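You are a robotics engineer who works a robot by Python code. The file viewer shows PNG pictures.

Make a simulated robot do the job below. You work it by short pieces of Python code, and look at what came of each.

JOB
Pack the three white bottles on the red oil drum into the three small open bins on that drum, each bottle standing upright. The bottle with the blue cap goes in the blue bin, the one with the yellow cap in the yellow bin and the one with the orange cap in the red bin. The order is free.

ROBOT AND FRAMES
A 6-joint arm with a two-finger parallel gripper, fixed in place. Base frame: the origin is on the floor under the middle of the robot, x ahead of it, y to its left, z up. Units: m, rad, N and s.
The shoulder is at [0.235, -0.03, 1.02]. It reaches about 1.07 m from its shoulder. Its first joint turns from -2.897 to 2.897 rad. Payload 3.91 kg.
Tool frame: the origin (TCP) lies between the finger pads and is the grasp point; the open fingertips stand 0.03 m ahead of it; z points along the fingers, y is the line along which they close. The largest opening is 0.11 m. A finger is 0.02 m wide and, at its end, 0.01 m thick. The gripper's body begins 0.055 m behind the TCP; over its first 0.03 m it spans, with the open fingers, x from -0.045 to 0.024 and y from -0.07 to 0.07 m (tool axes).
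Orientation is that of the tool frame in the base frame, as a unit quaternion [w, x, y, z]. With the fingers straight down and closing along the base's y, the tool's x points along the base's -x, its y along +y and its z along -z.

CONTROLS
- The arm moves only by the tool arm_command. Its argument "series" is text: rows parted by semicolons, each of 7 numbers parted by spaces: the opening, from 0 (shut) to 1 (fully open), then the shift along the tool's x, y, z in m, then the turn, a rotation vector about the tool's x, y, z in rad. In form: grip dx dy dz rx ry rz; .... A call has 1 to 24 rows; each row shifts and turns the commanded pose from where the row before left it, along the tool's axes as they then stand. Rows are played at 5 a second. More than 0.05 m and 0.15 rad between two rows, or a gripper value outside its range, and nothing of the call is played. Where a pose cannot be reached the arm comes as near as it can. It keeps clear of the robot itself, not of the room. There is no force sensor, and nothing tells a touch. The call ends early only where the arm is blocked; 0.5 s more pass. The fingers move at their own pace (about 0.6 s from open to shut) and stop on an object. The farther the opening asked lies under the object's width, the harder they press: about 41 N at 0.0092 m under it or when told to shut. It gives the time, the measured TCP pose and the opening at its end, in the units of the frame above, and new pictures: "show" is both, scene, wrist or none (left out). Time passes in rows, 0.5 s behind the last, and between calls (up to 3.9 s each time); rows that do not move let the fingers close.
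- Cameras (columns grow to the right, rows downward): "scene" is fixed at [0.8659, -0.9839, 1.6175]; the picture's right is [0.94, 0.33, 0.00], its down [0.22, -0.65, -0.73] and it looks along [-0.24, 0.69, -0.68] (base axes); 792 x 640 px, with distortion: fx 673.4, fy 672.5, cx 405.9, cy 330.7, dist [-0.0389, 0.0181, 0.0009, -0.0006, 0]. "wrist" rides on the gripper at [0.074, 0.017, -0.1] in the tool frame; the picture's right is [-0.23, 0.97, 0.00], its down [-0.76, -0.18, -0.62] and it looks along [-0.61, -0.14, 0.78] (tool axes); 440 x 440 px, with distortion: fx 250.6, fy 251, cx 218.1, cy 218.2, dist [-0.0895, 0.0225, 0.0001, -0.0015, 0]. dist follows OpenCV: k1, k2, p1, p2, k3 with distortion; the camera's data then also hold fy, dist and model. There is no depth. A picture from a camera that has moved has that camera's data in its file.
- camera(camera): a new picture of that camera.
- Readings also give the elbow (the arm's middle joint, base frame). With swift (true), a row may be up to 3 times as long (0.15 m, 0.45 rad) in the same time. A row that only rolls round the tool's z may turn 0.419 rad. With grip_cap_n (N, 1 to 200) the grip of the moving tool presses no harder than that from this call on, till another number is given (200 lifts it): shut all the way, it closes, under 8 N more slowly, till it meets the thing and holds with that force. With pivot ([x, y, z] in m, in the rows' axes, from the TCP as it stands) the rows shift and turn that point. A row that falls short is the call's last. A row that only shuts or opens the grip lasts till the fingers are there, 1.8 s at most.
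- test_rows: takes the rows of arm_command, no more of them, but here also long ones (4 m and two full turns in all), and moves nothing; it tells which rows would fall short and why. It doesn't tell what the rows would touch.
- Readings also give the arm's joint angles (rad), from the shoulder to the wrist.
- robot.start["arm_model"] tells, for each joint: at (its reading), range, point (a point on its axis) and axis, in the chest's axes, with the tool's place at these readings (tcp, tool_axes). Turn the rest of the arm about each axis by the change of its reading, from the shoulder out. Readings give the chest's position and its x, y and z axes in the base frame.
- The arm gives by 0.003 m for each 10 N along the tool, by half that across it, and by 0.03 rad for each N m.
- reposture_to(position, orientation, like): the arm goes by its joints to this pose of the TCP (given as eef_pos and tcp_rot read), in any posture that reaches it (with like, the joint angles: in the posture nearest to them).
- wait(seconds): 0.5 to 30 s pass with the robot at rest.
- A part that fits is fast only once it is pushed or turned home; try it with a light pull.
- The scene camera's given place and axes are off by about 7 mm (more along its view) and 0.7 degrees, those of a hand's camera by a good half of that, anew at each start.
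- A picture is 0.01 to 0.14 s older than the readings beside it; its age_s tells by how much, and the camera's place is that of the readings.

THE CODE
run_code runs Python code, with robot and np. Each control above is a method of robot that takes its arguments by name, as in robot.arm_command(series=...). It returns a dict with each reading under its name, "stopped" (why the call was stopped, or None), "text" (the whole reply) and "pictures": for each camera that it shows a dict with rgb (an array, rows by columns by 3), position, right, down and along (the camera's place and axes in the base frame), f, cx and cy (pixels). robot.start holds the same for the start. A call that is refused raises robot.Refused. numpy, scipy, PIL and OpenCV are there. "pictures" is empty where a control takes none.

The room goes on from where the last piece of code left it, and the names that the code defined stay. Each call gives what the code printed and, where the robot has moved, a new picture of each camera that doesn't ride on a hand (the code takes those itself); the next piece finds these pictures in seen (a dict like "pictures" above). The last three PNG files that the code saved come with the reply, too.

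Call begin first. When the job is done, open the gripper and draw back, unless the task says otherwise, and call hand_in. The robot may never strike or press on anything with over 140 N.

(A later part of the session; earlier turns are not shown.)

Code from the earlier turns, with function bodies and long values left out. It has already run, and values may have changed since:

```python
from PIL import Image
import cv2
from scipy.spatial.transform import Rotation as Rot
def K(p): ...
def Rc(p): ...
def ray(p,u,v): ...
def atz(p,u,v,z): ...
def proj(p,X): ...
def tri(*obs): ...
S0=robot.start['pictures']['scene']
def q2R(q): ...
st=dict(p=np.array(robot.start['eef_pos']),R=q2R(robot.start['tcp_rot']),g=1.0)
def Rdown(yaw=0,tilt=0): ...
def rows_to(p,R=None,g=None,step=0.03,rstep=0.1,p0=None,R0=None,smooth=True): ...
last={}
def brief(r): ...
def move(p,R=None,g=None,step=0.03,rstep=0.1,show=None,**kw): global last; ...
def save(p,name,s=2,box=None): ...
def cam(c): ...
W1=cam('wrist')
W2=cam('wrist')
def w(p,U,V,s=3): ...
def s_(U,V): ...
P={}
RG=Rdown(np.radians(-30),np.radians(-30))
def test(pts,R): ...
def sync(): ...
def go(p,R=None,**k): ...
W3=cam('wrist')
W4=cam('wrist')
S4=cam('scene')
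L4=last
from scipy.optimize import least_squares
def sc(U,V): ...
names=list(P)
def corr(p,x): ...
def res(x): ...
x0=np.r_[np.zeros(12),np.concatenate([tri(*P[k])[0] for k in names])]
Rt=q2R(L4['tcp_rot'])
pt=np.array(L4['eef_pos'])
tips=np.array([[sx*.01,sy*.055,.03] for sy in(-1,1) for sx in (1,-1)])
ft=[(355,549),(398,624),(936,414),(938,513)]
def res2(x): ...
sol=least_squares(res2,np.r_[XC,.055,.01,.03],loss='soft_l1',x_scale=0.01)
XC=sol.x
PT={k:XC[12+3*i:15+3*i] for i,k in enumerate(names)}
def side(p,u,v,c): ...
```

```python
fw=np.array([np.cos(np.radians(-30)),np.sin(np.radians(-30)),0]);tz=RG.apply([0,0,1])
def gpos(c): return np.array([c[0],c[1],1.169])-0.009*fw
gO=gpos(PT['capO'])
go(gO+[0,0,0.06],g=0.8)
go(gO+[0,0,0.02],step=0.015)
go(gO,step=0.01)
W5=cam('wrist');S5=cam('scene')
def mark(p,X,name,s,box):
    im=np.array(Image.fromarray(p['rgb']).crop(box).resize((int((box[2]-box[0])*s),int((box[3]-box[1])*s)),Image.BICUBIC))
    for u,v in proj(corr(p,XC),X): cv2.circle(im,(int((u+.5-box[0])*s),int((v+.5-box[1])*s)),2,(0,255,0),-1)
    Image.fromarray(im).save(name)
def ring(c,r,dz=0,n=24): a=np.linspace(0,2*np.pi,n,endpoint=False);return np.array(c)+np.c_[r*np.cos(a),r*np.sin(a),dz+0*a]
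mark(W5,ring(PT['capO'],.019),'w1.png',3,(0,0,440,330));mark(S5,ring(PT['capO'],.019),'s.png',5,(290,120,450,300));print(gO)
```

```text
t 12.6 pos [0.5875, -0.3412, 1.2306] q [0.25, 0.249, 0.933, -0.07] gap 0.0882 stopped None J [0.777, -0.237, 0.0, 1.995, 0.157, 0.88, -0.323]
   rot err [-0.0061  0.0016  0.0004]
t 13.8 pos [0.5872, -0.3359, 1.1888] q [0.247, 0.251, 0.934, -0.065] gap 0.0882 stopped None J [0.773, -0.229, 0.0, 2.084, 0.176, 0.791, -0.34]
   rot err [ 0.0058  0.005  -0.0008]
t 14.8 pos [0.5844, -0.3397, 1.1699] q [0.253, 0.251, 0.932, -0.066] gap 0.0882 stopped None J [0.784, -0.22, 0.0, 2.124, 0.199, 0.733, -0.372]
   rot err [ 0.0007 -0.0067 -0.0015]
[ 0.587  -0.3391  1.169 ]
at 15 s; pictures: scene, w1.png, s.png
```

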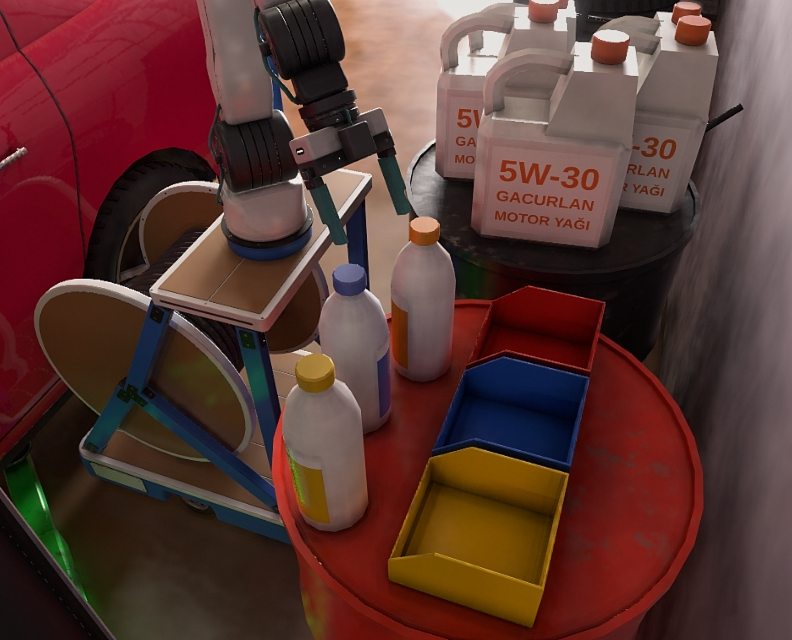

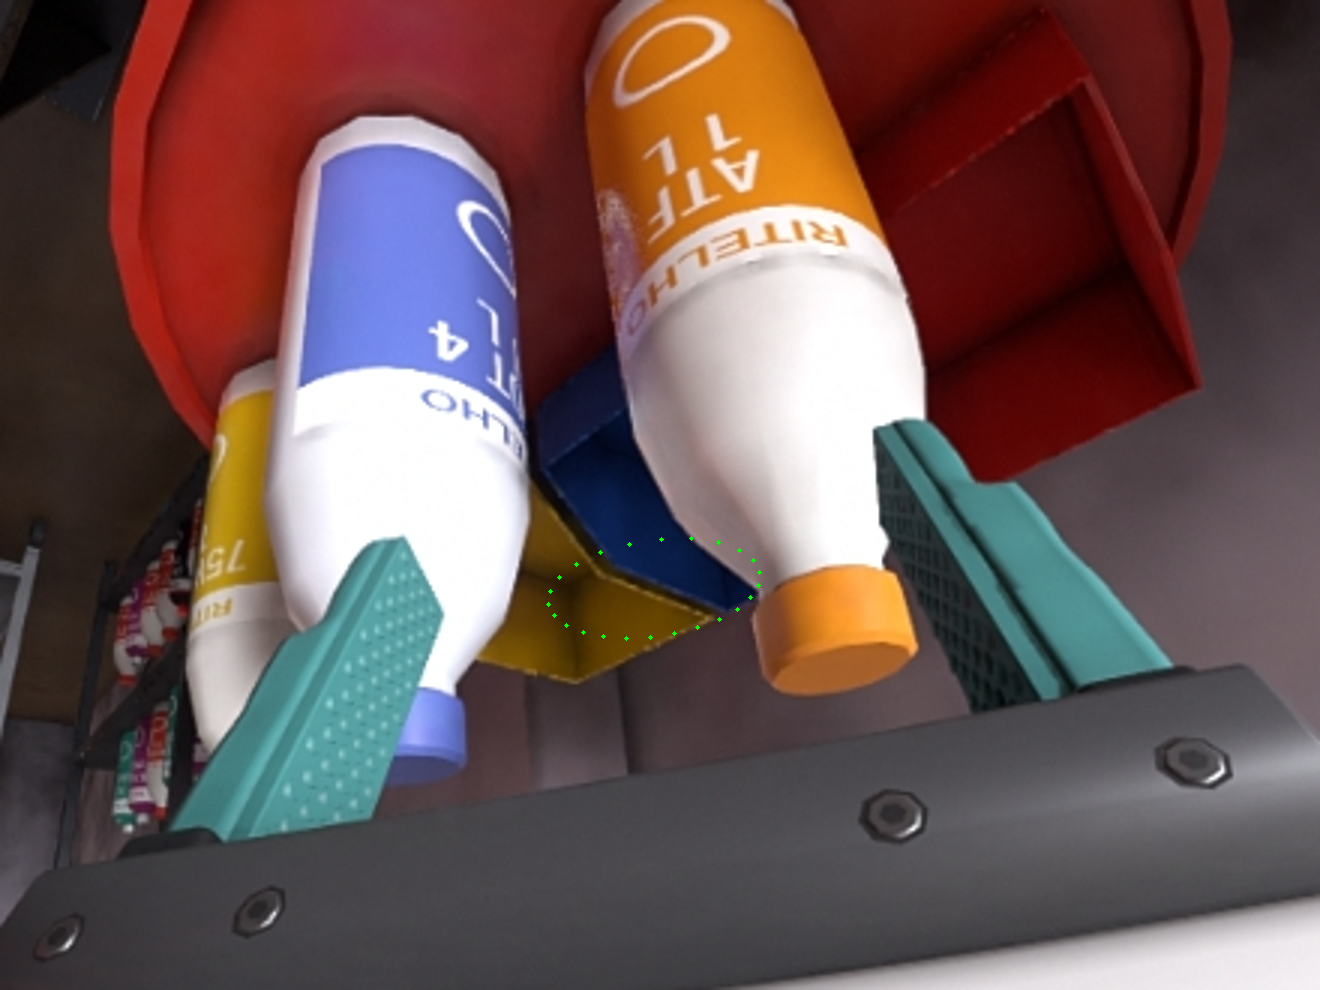

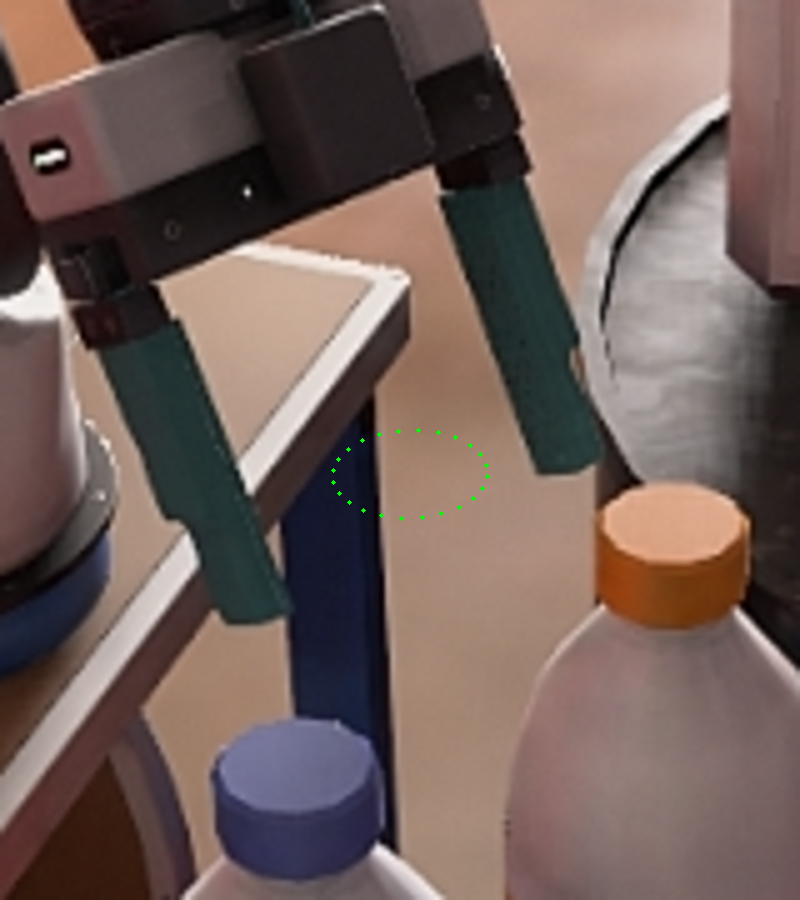

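```python
def tric(*obs): return tri(*[(corr(p,XC),u,v) for p,u,v in obs])
cO,e=tric(w(W5,840,667),(S5,290+674.5/5-.5,120+523.5/5-.5));print(cO,e,cO-PT['capO'])
go(gO+[0,0,0.065],step=0.02)
last=robot.wait(seconds=2)
W6=cam('wrist');S6=cam('scene')
mark(W6,np.r_[ring(cO,.019),ring(PT['capB'],.019),ring(PT['capY'],.019),[PT[k] for k in names[3:]]],'w1.png',3,(0,0,440,330))
mark(S6,np.r_[ring(cO,.019),ring(PT['capB'],.019),ring(PT['capY'],.019),[PT[k] for k in names[3:]]],'s.png',2.5,(260,130,710,640))
```

```text
[ 0.663  -0.3433  1.1609] [np.float64(0.0001576065371606117), np.float64(0.0001576065371606456)] [0.0682 0.0003 0.0005]
t 16.2 pos [0.5877, -0.3378, 1.2336] q [0.249, 0.249, 0.933, -0.068] gap 0.0882 stopped None J [0.766, -0.239, 0.0, 1.991, 0.15, 0.883, -0.307]
   rot err [-0.0019  0.0025  0.0012]
at 18 s; pictures: scene, w1.png, s.png
```

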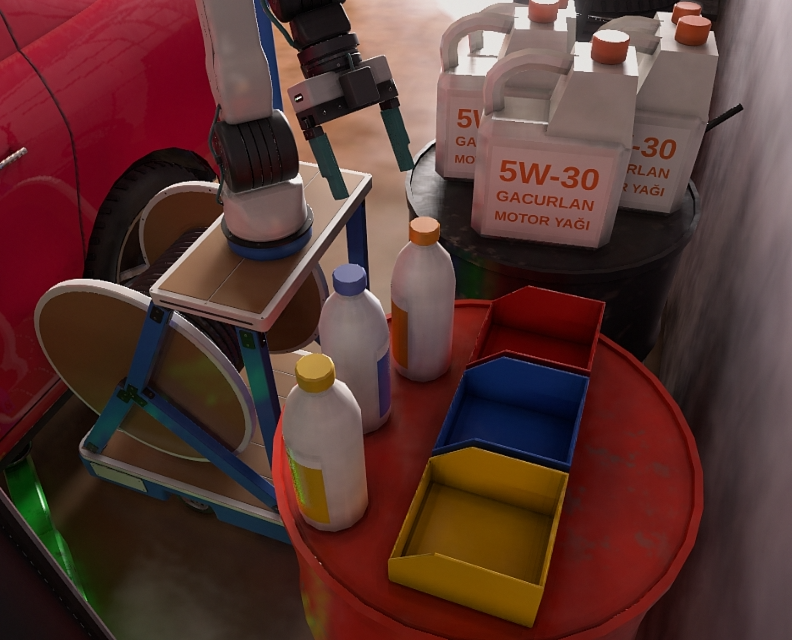

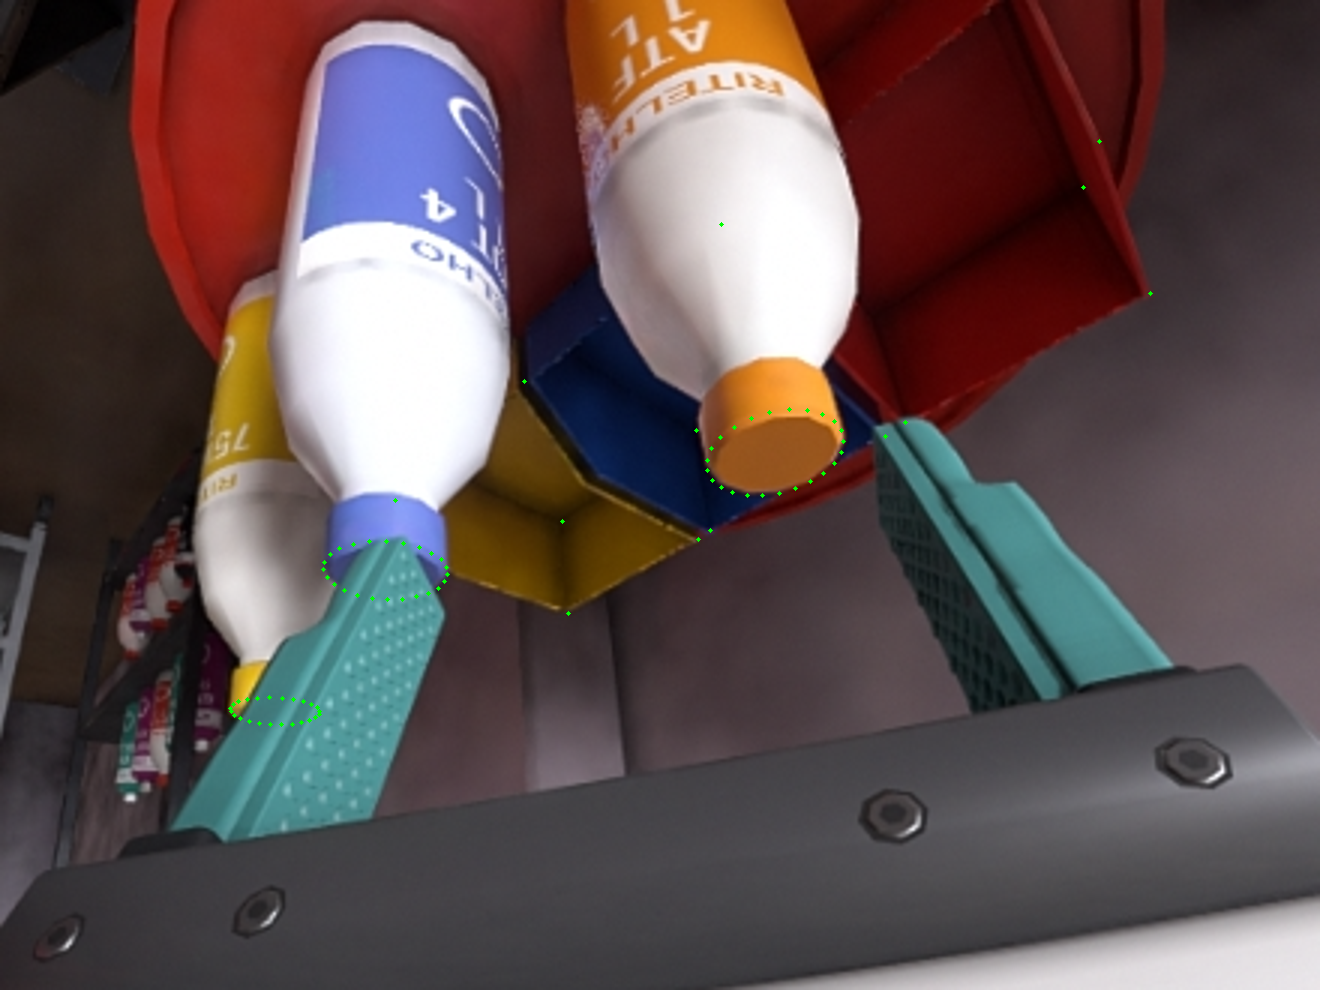

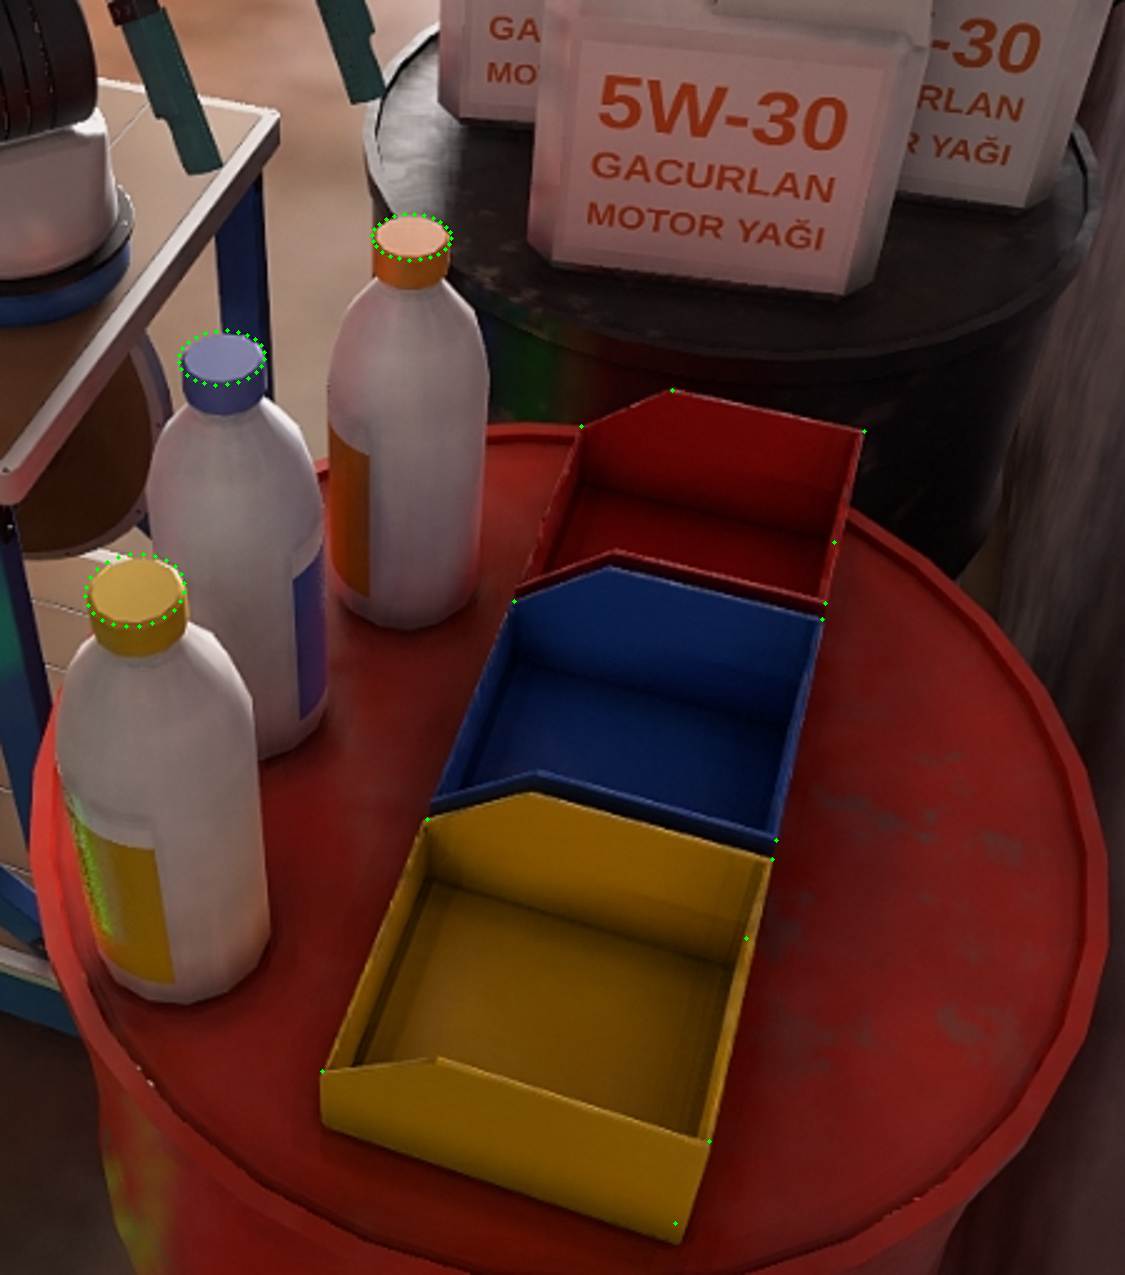

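```python
PT['capO']=cO;gO=gpos(cO)
def look(c,sbox=None):
    global Wn,Sn
    Wn=cam('wrist');Sn=cam('scene')
    mark(Wn,ring(c,.019),'w1.png',3,(0,0,440,330))
    u,v=proj(corr(Sn,XC),c)[0].astype(int)
    mark(Sn,ring(c,.019),'s.png',5,sbox or (u-80,v-90,u+80,v+70))
go(gO+[0,0,0.045],step=0.02)
look(cO)
```

```text
t 19.6 pos [0.6554, -0.339, 1.2144] q [0.249, 0.249, 0.933, -0.068] gap 0.0882 stopped None J [0.66, -0.113, 0.0, 1.922, 0.087, 0.815, -0.178]
   rot err [-0.0019  0.0025  0.0012]
at 20 s; pictures: scene, w1.png, s.png
```

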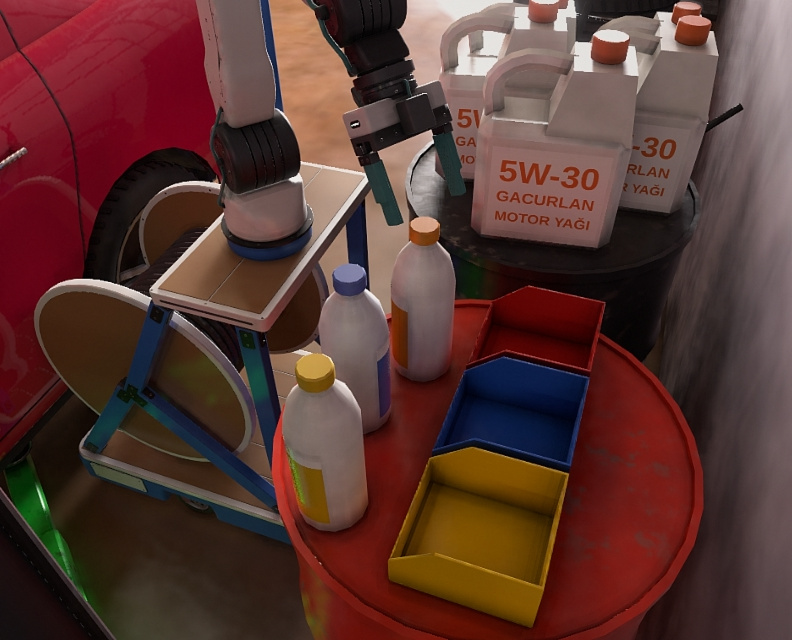

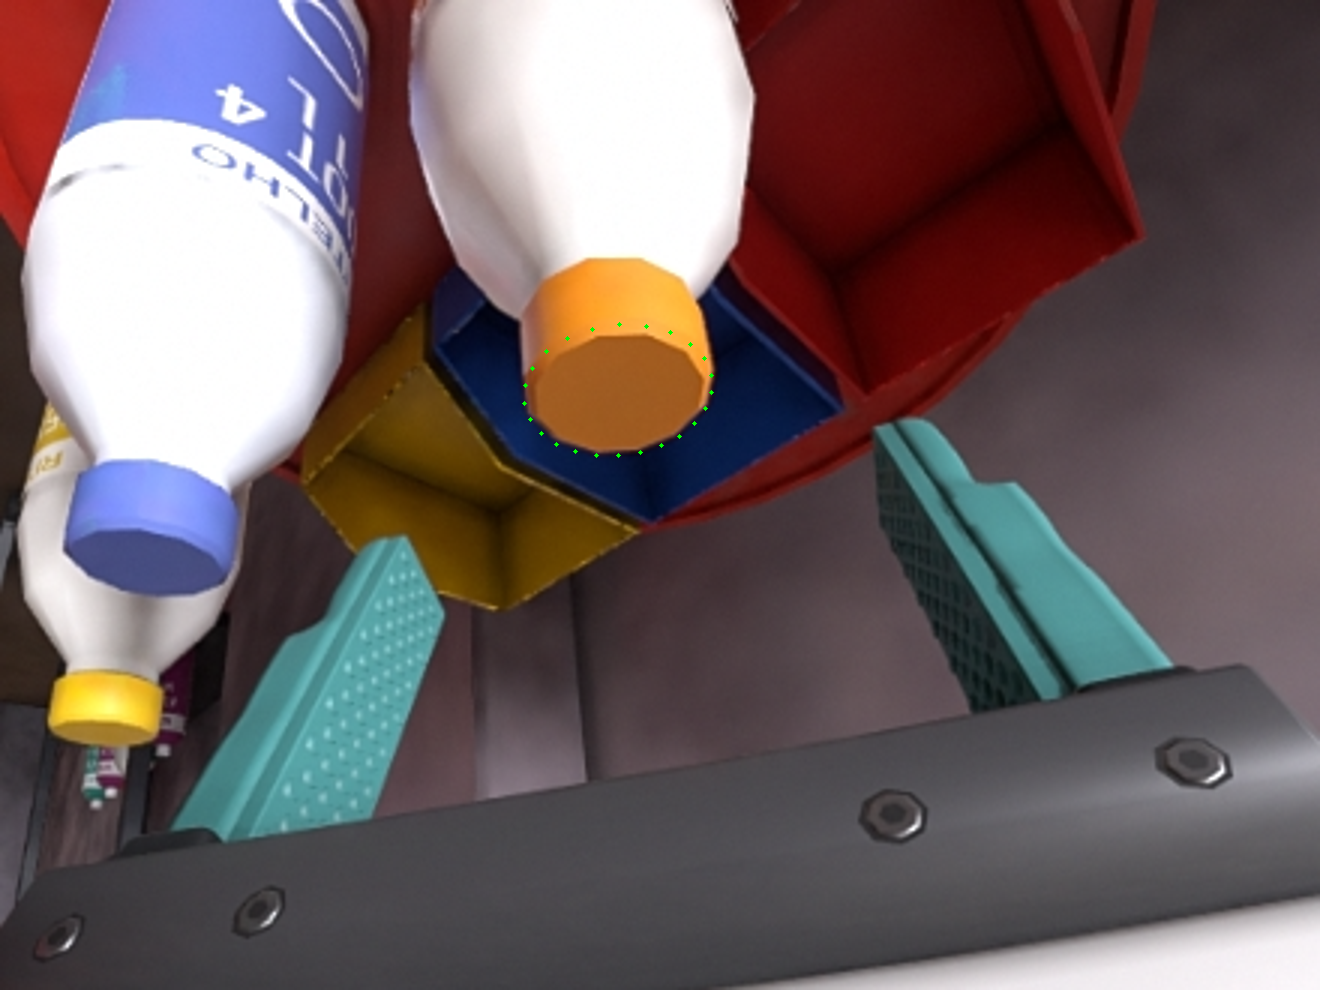

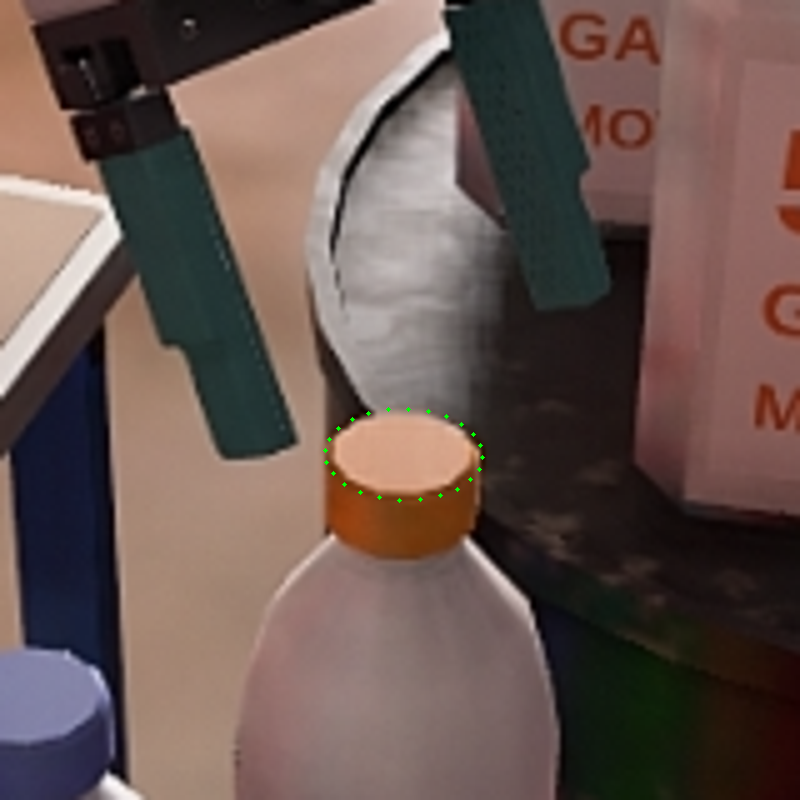

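```python
go(gO,step=0.012,g=0.7)
look(cO);print(gO)
```

```text
t 20.9 pos [0.6558, -0.3398, 1.1664] q [0.249, 0.249, 0.933, -0.068] gap 0.0768 stopped None J [0.661, -0.091, 0.0, 2.007, 0.099, 0.707, -0.195]
   rot err [-0.0019  0.0025  0.0012]
[ 0.6552 -0.3388  1.169 ]
at 21 s; pictures: scene, w1.png, s.png
```

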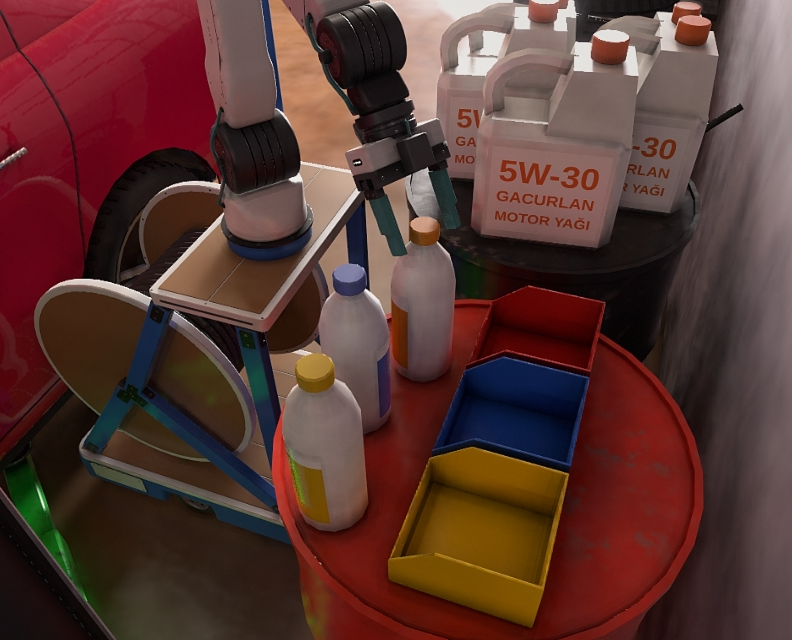

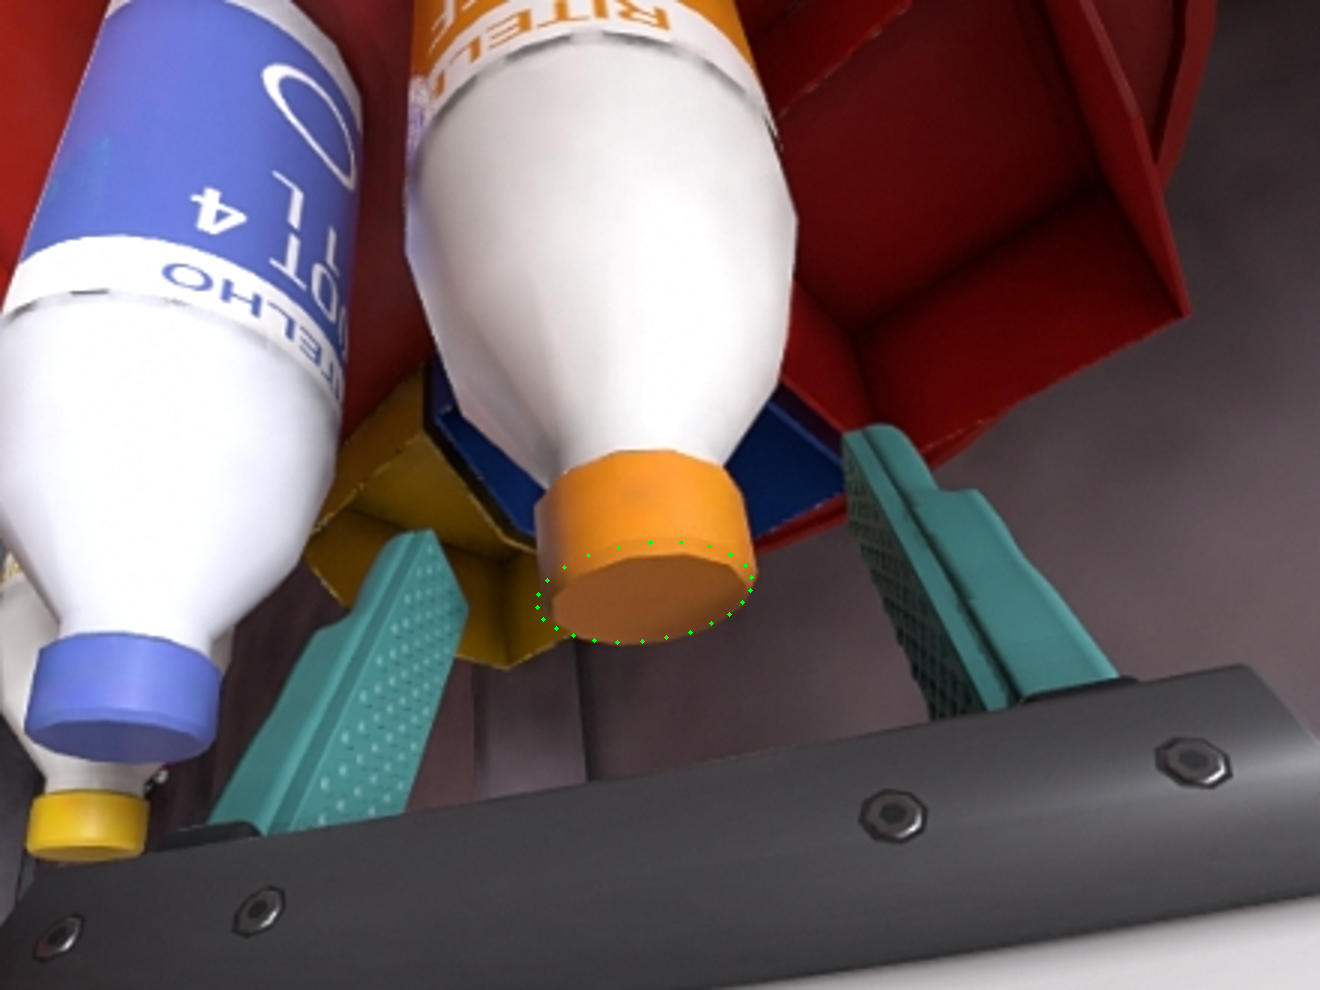

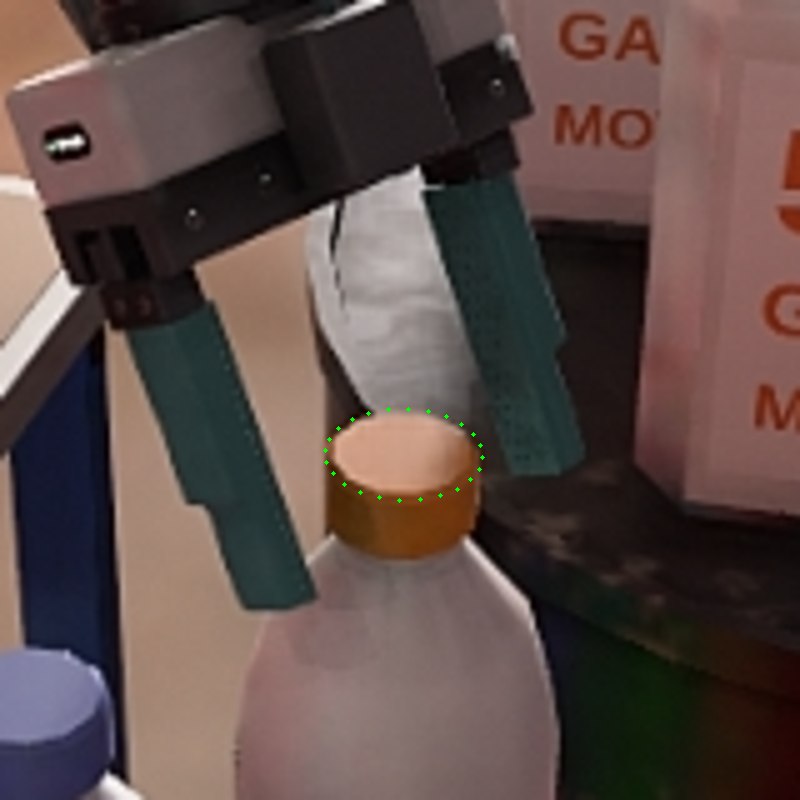

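```python
def rel(d,g=None,step=0.01,**k):
    sync(); return move(st['p']+np.array(d),None,g=g,step=step,**k)
def grip(gs):
    global last
    last=robot.arm_command(series='; '.join('%.3f 0 0 0 0 0 0'%g for g in gs));st['g']=gs[-1];brief(last)
rel([0,0,0.002],g=0.55)
grip([0.45,0.38,0.32,0.25,0.0,0.0])
pickO=np.array(last['eef_pos'])
rel([0,0,0.02],step=0.006)
Wn=cam('wrist');Sn=cam('scene');save(Wn,'w1.png',3,(0,0,440,330));save(Sn,'s.png',4,(340,130,540,410))
```

```text
t 21.7 pos [0.6554, -0.3401, 1.1697] q [0.25, 0.251, 0.933, -0.066] gap 0.0611 stopped None J [0.665, -0.093, 0.0, 2.002, 0.113, 0.716, -0.204]
t 23.9 pos [0.6555, -0.3401, 1.1695] q [0.25, 0.251, 0.933, -0.067] gap 0.0377 stopped None J [0.663, -0.091, 0.0, 2.002, 0.108, 0.714, -0.201]
t 25.2 pos [0.6554, -0.3406, 1.1909] q [0.249, 0.252, 0.933, -0.065] gap 0.0377 stopped None J [0.663, -0.105, 0.0, 1.963, 0.103, 0.766, -0.194]
at 25 s; pictures: scene, w1.png, s.png
```

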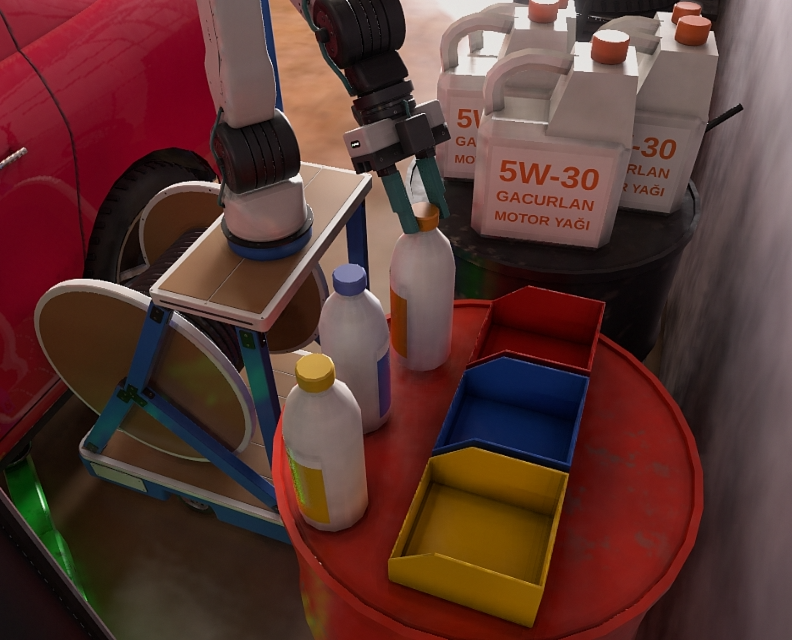

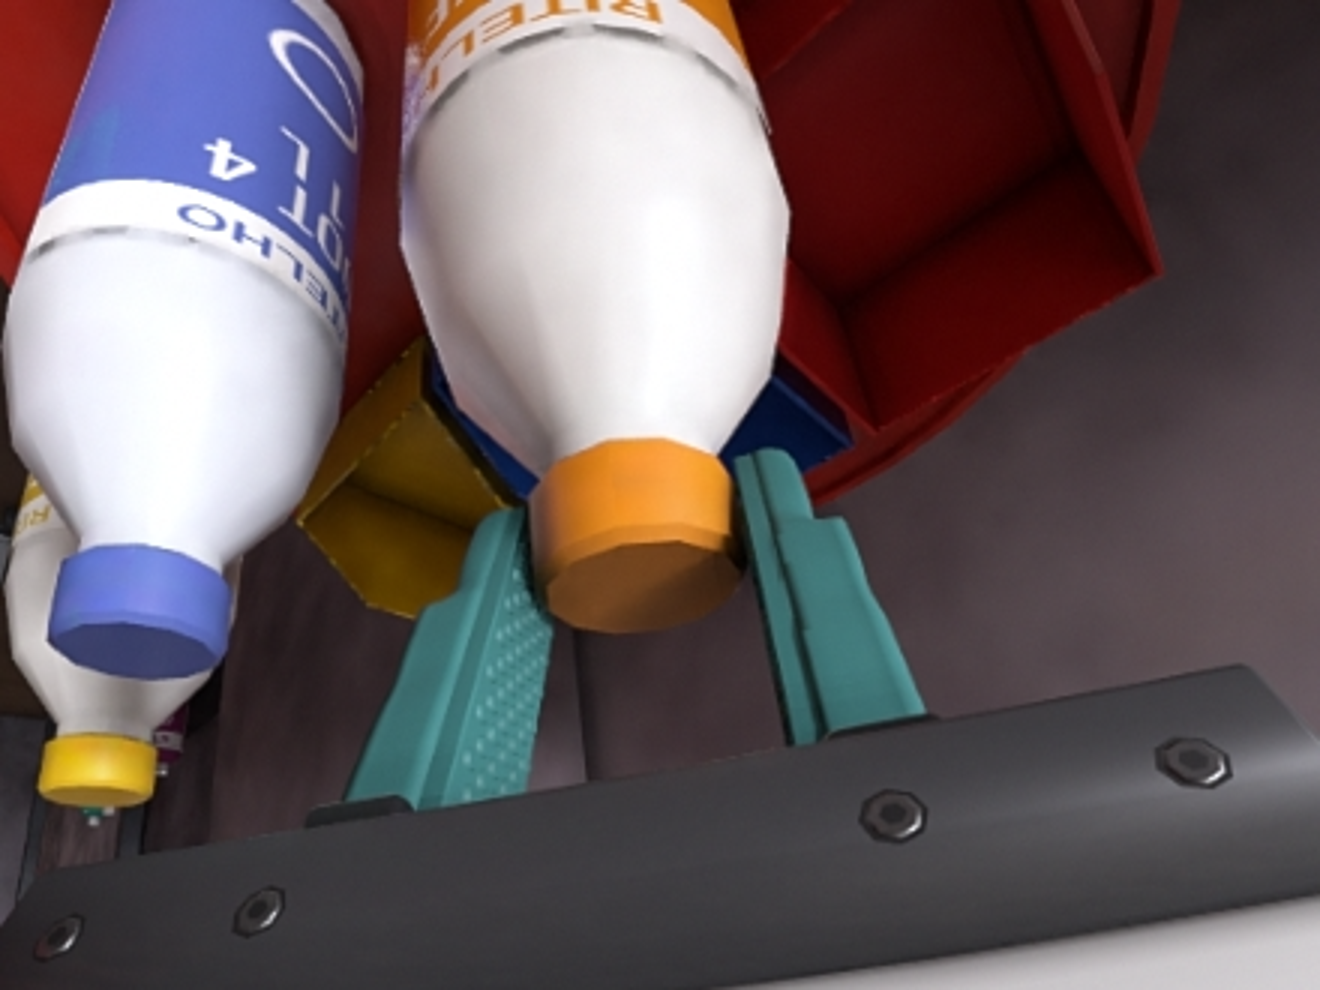

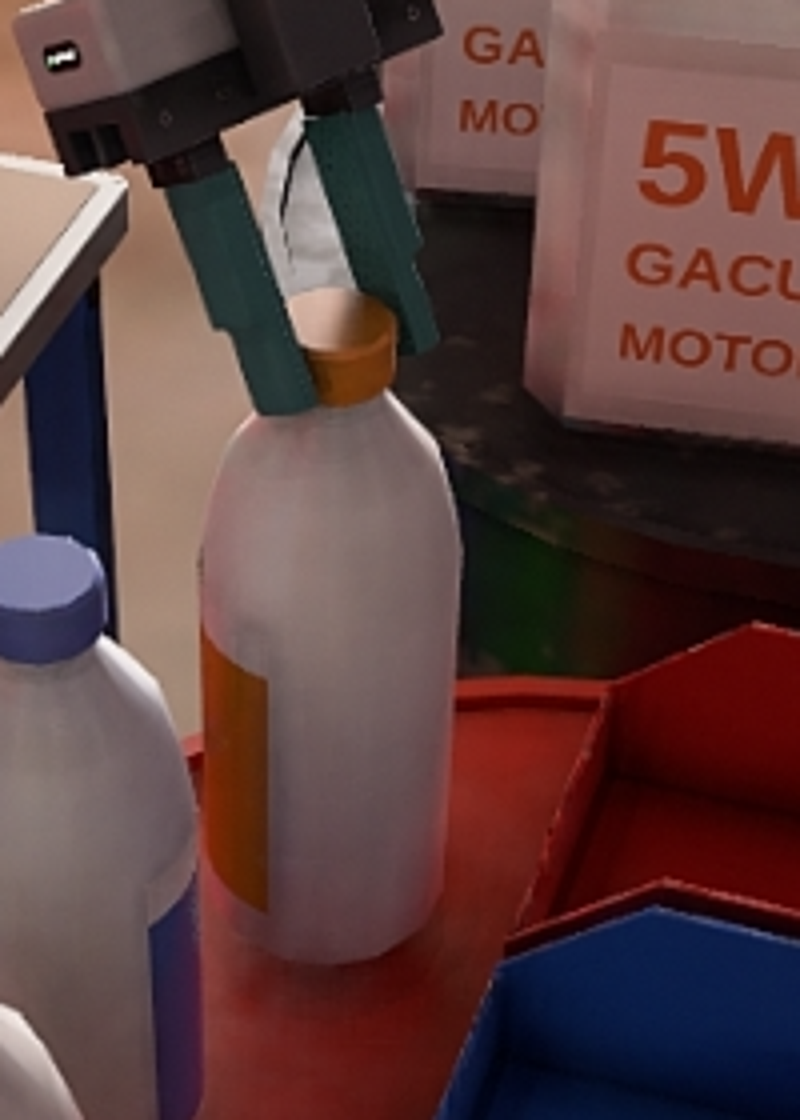

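```python
BIN=dict(O=np.array([0.816,-0.300]),B=np.array([0.815,-0.451]),Y=np.array([0.814,-0.600]))
def over(k,z): return np.r_[BIN[k],z]-0.009*fw
go(np.r_[pickO[:2],1.285],step=0.02)
go(over('O',1.285),step=0.02)
def look2():
    global Wn,Sn
    Wn=cam('wrist');Sn=cam('scene')
    Xs=np.array([PT[k] for k in names[3:]])
    mark(Wn,Xs,'w1.png',3,(0,0,440,330));mark(Sn,Xs,'s.png',2.2,(260,60,710,640))
look2()
```

```text
t 27.2 pos [0.6562, -0.3386, 1.2842] q [0.251, 0.25, 0.933, -0.067] gap 0.0377 stopped None J [0.66, -0.126, 0.0, 1.768, 0.082, 0.977, -0.164]
   rot err [-0.0005 -0.0019  0.0001]
t 29.8 pos [0.8073, -0.295, 1.2844] q [0.251, 0.25, 0.933, -0.068] gap 0.0375 stopped None J [0.415, 0.129, 0.0, 1.489, -0.066, 1.0, 0.129]
   rot err [-0.0024 -0.0014 -0.0004]
at 30 s; pictures: scene, w1.png, s.png
```

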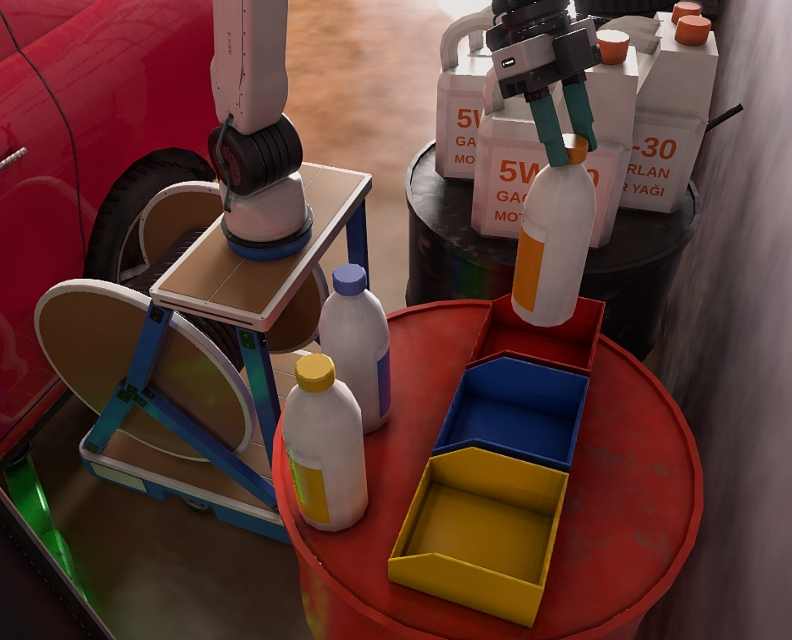

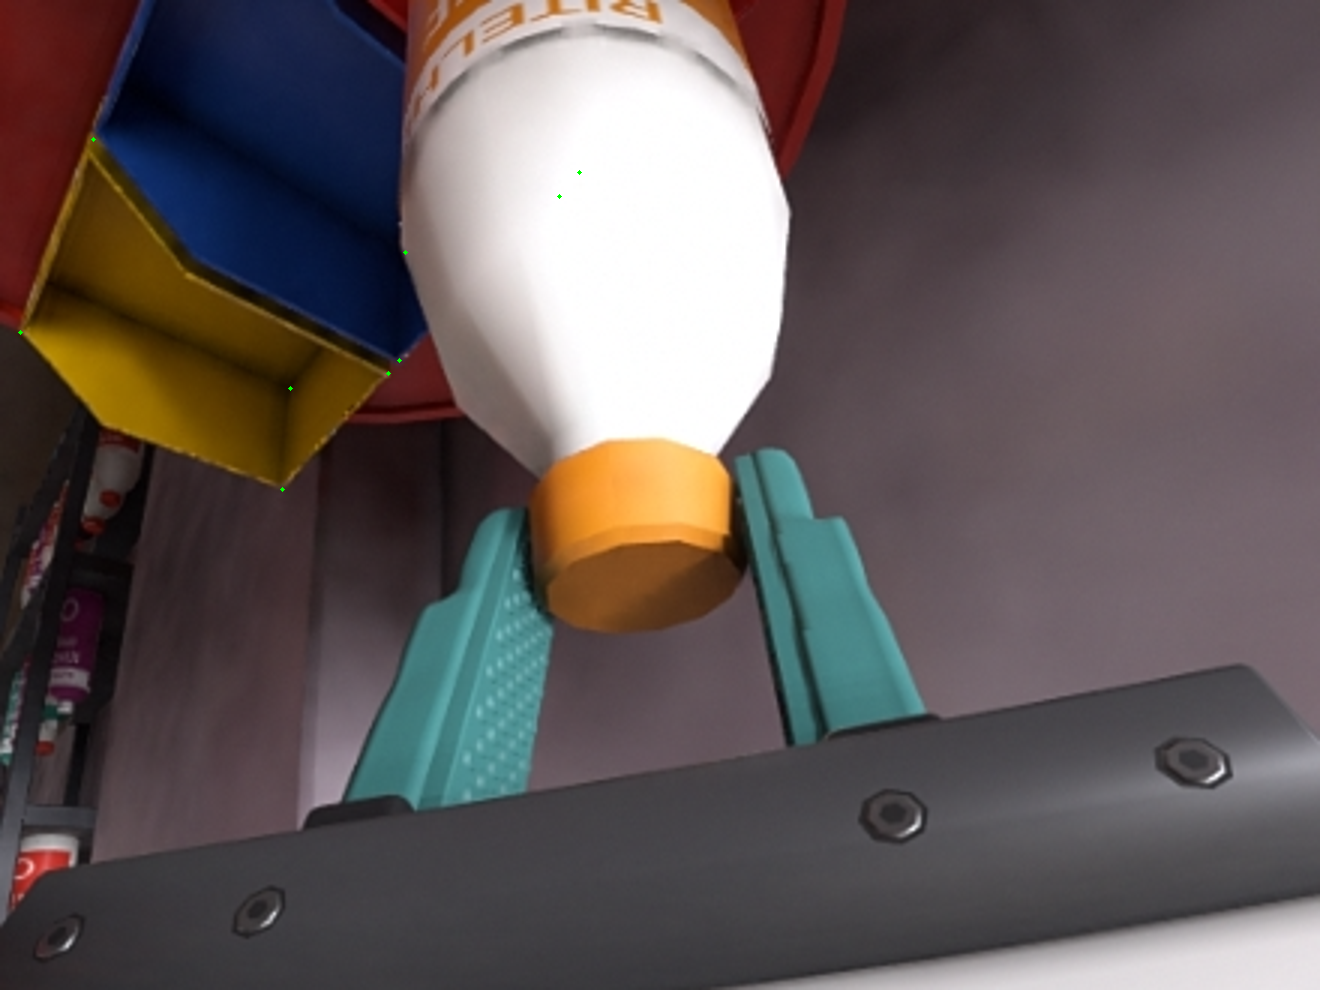

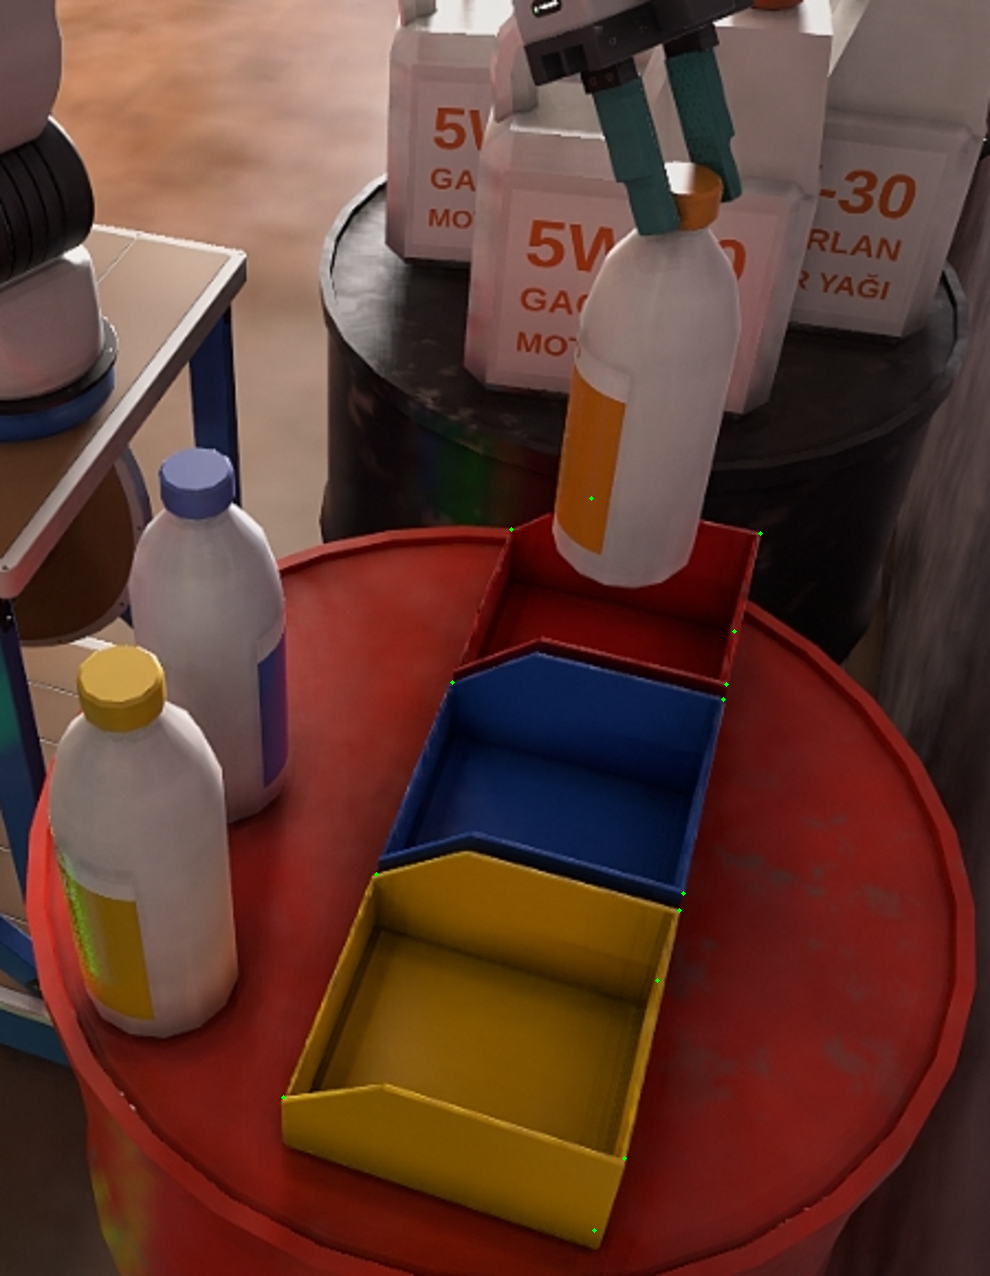

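```python
print('bin outer bottom',side(*s_(1063,1253),PT['Y_back_near'])+[0,PT['Y_back_near'][2]],side(*s_(778,1157),PT['Y_front_near'])+[0,PT['Y_front_near'][2]])
go(over('O',pickO[2]+0.016),step=0.015)
look2()
```

```text
bin outer bottom [0.0008 0.9212] [0.0006 0.9232]
t 32.1 pos [0.807, -0.2965, 1.1855] q [0.247, 0.25, 0.934, -0.067] gap 0.0375 stopped None J [0.417, 0.148, 0.0, 1.693, -0.075, 0.785, 0.145]
   rot err [0.0016 0.0061 0.0001]
at 32 s; pictures: scene, w1.png, s.png
```

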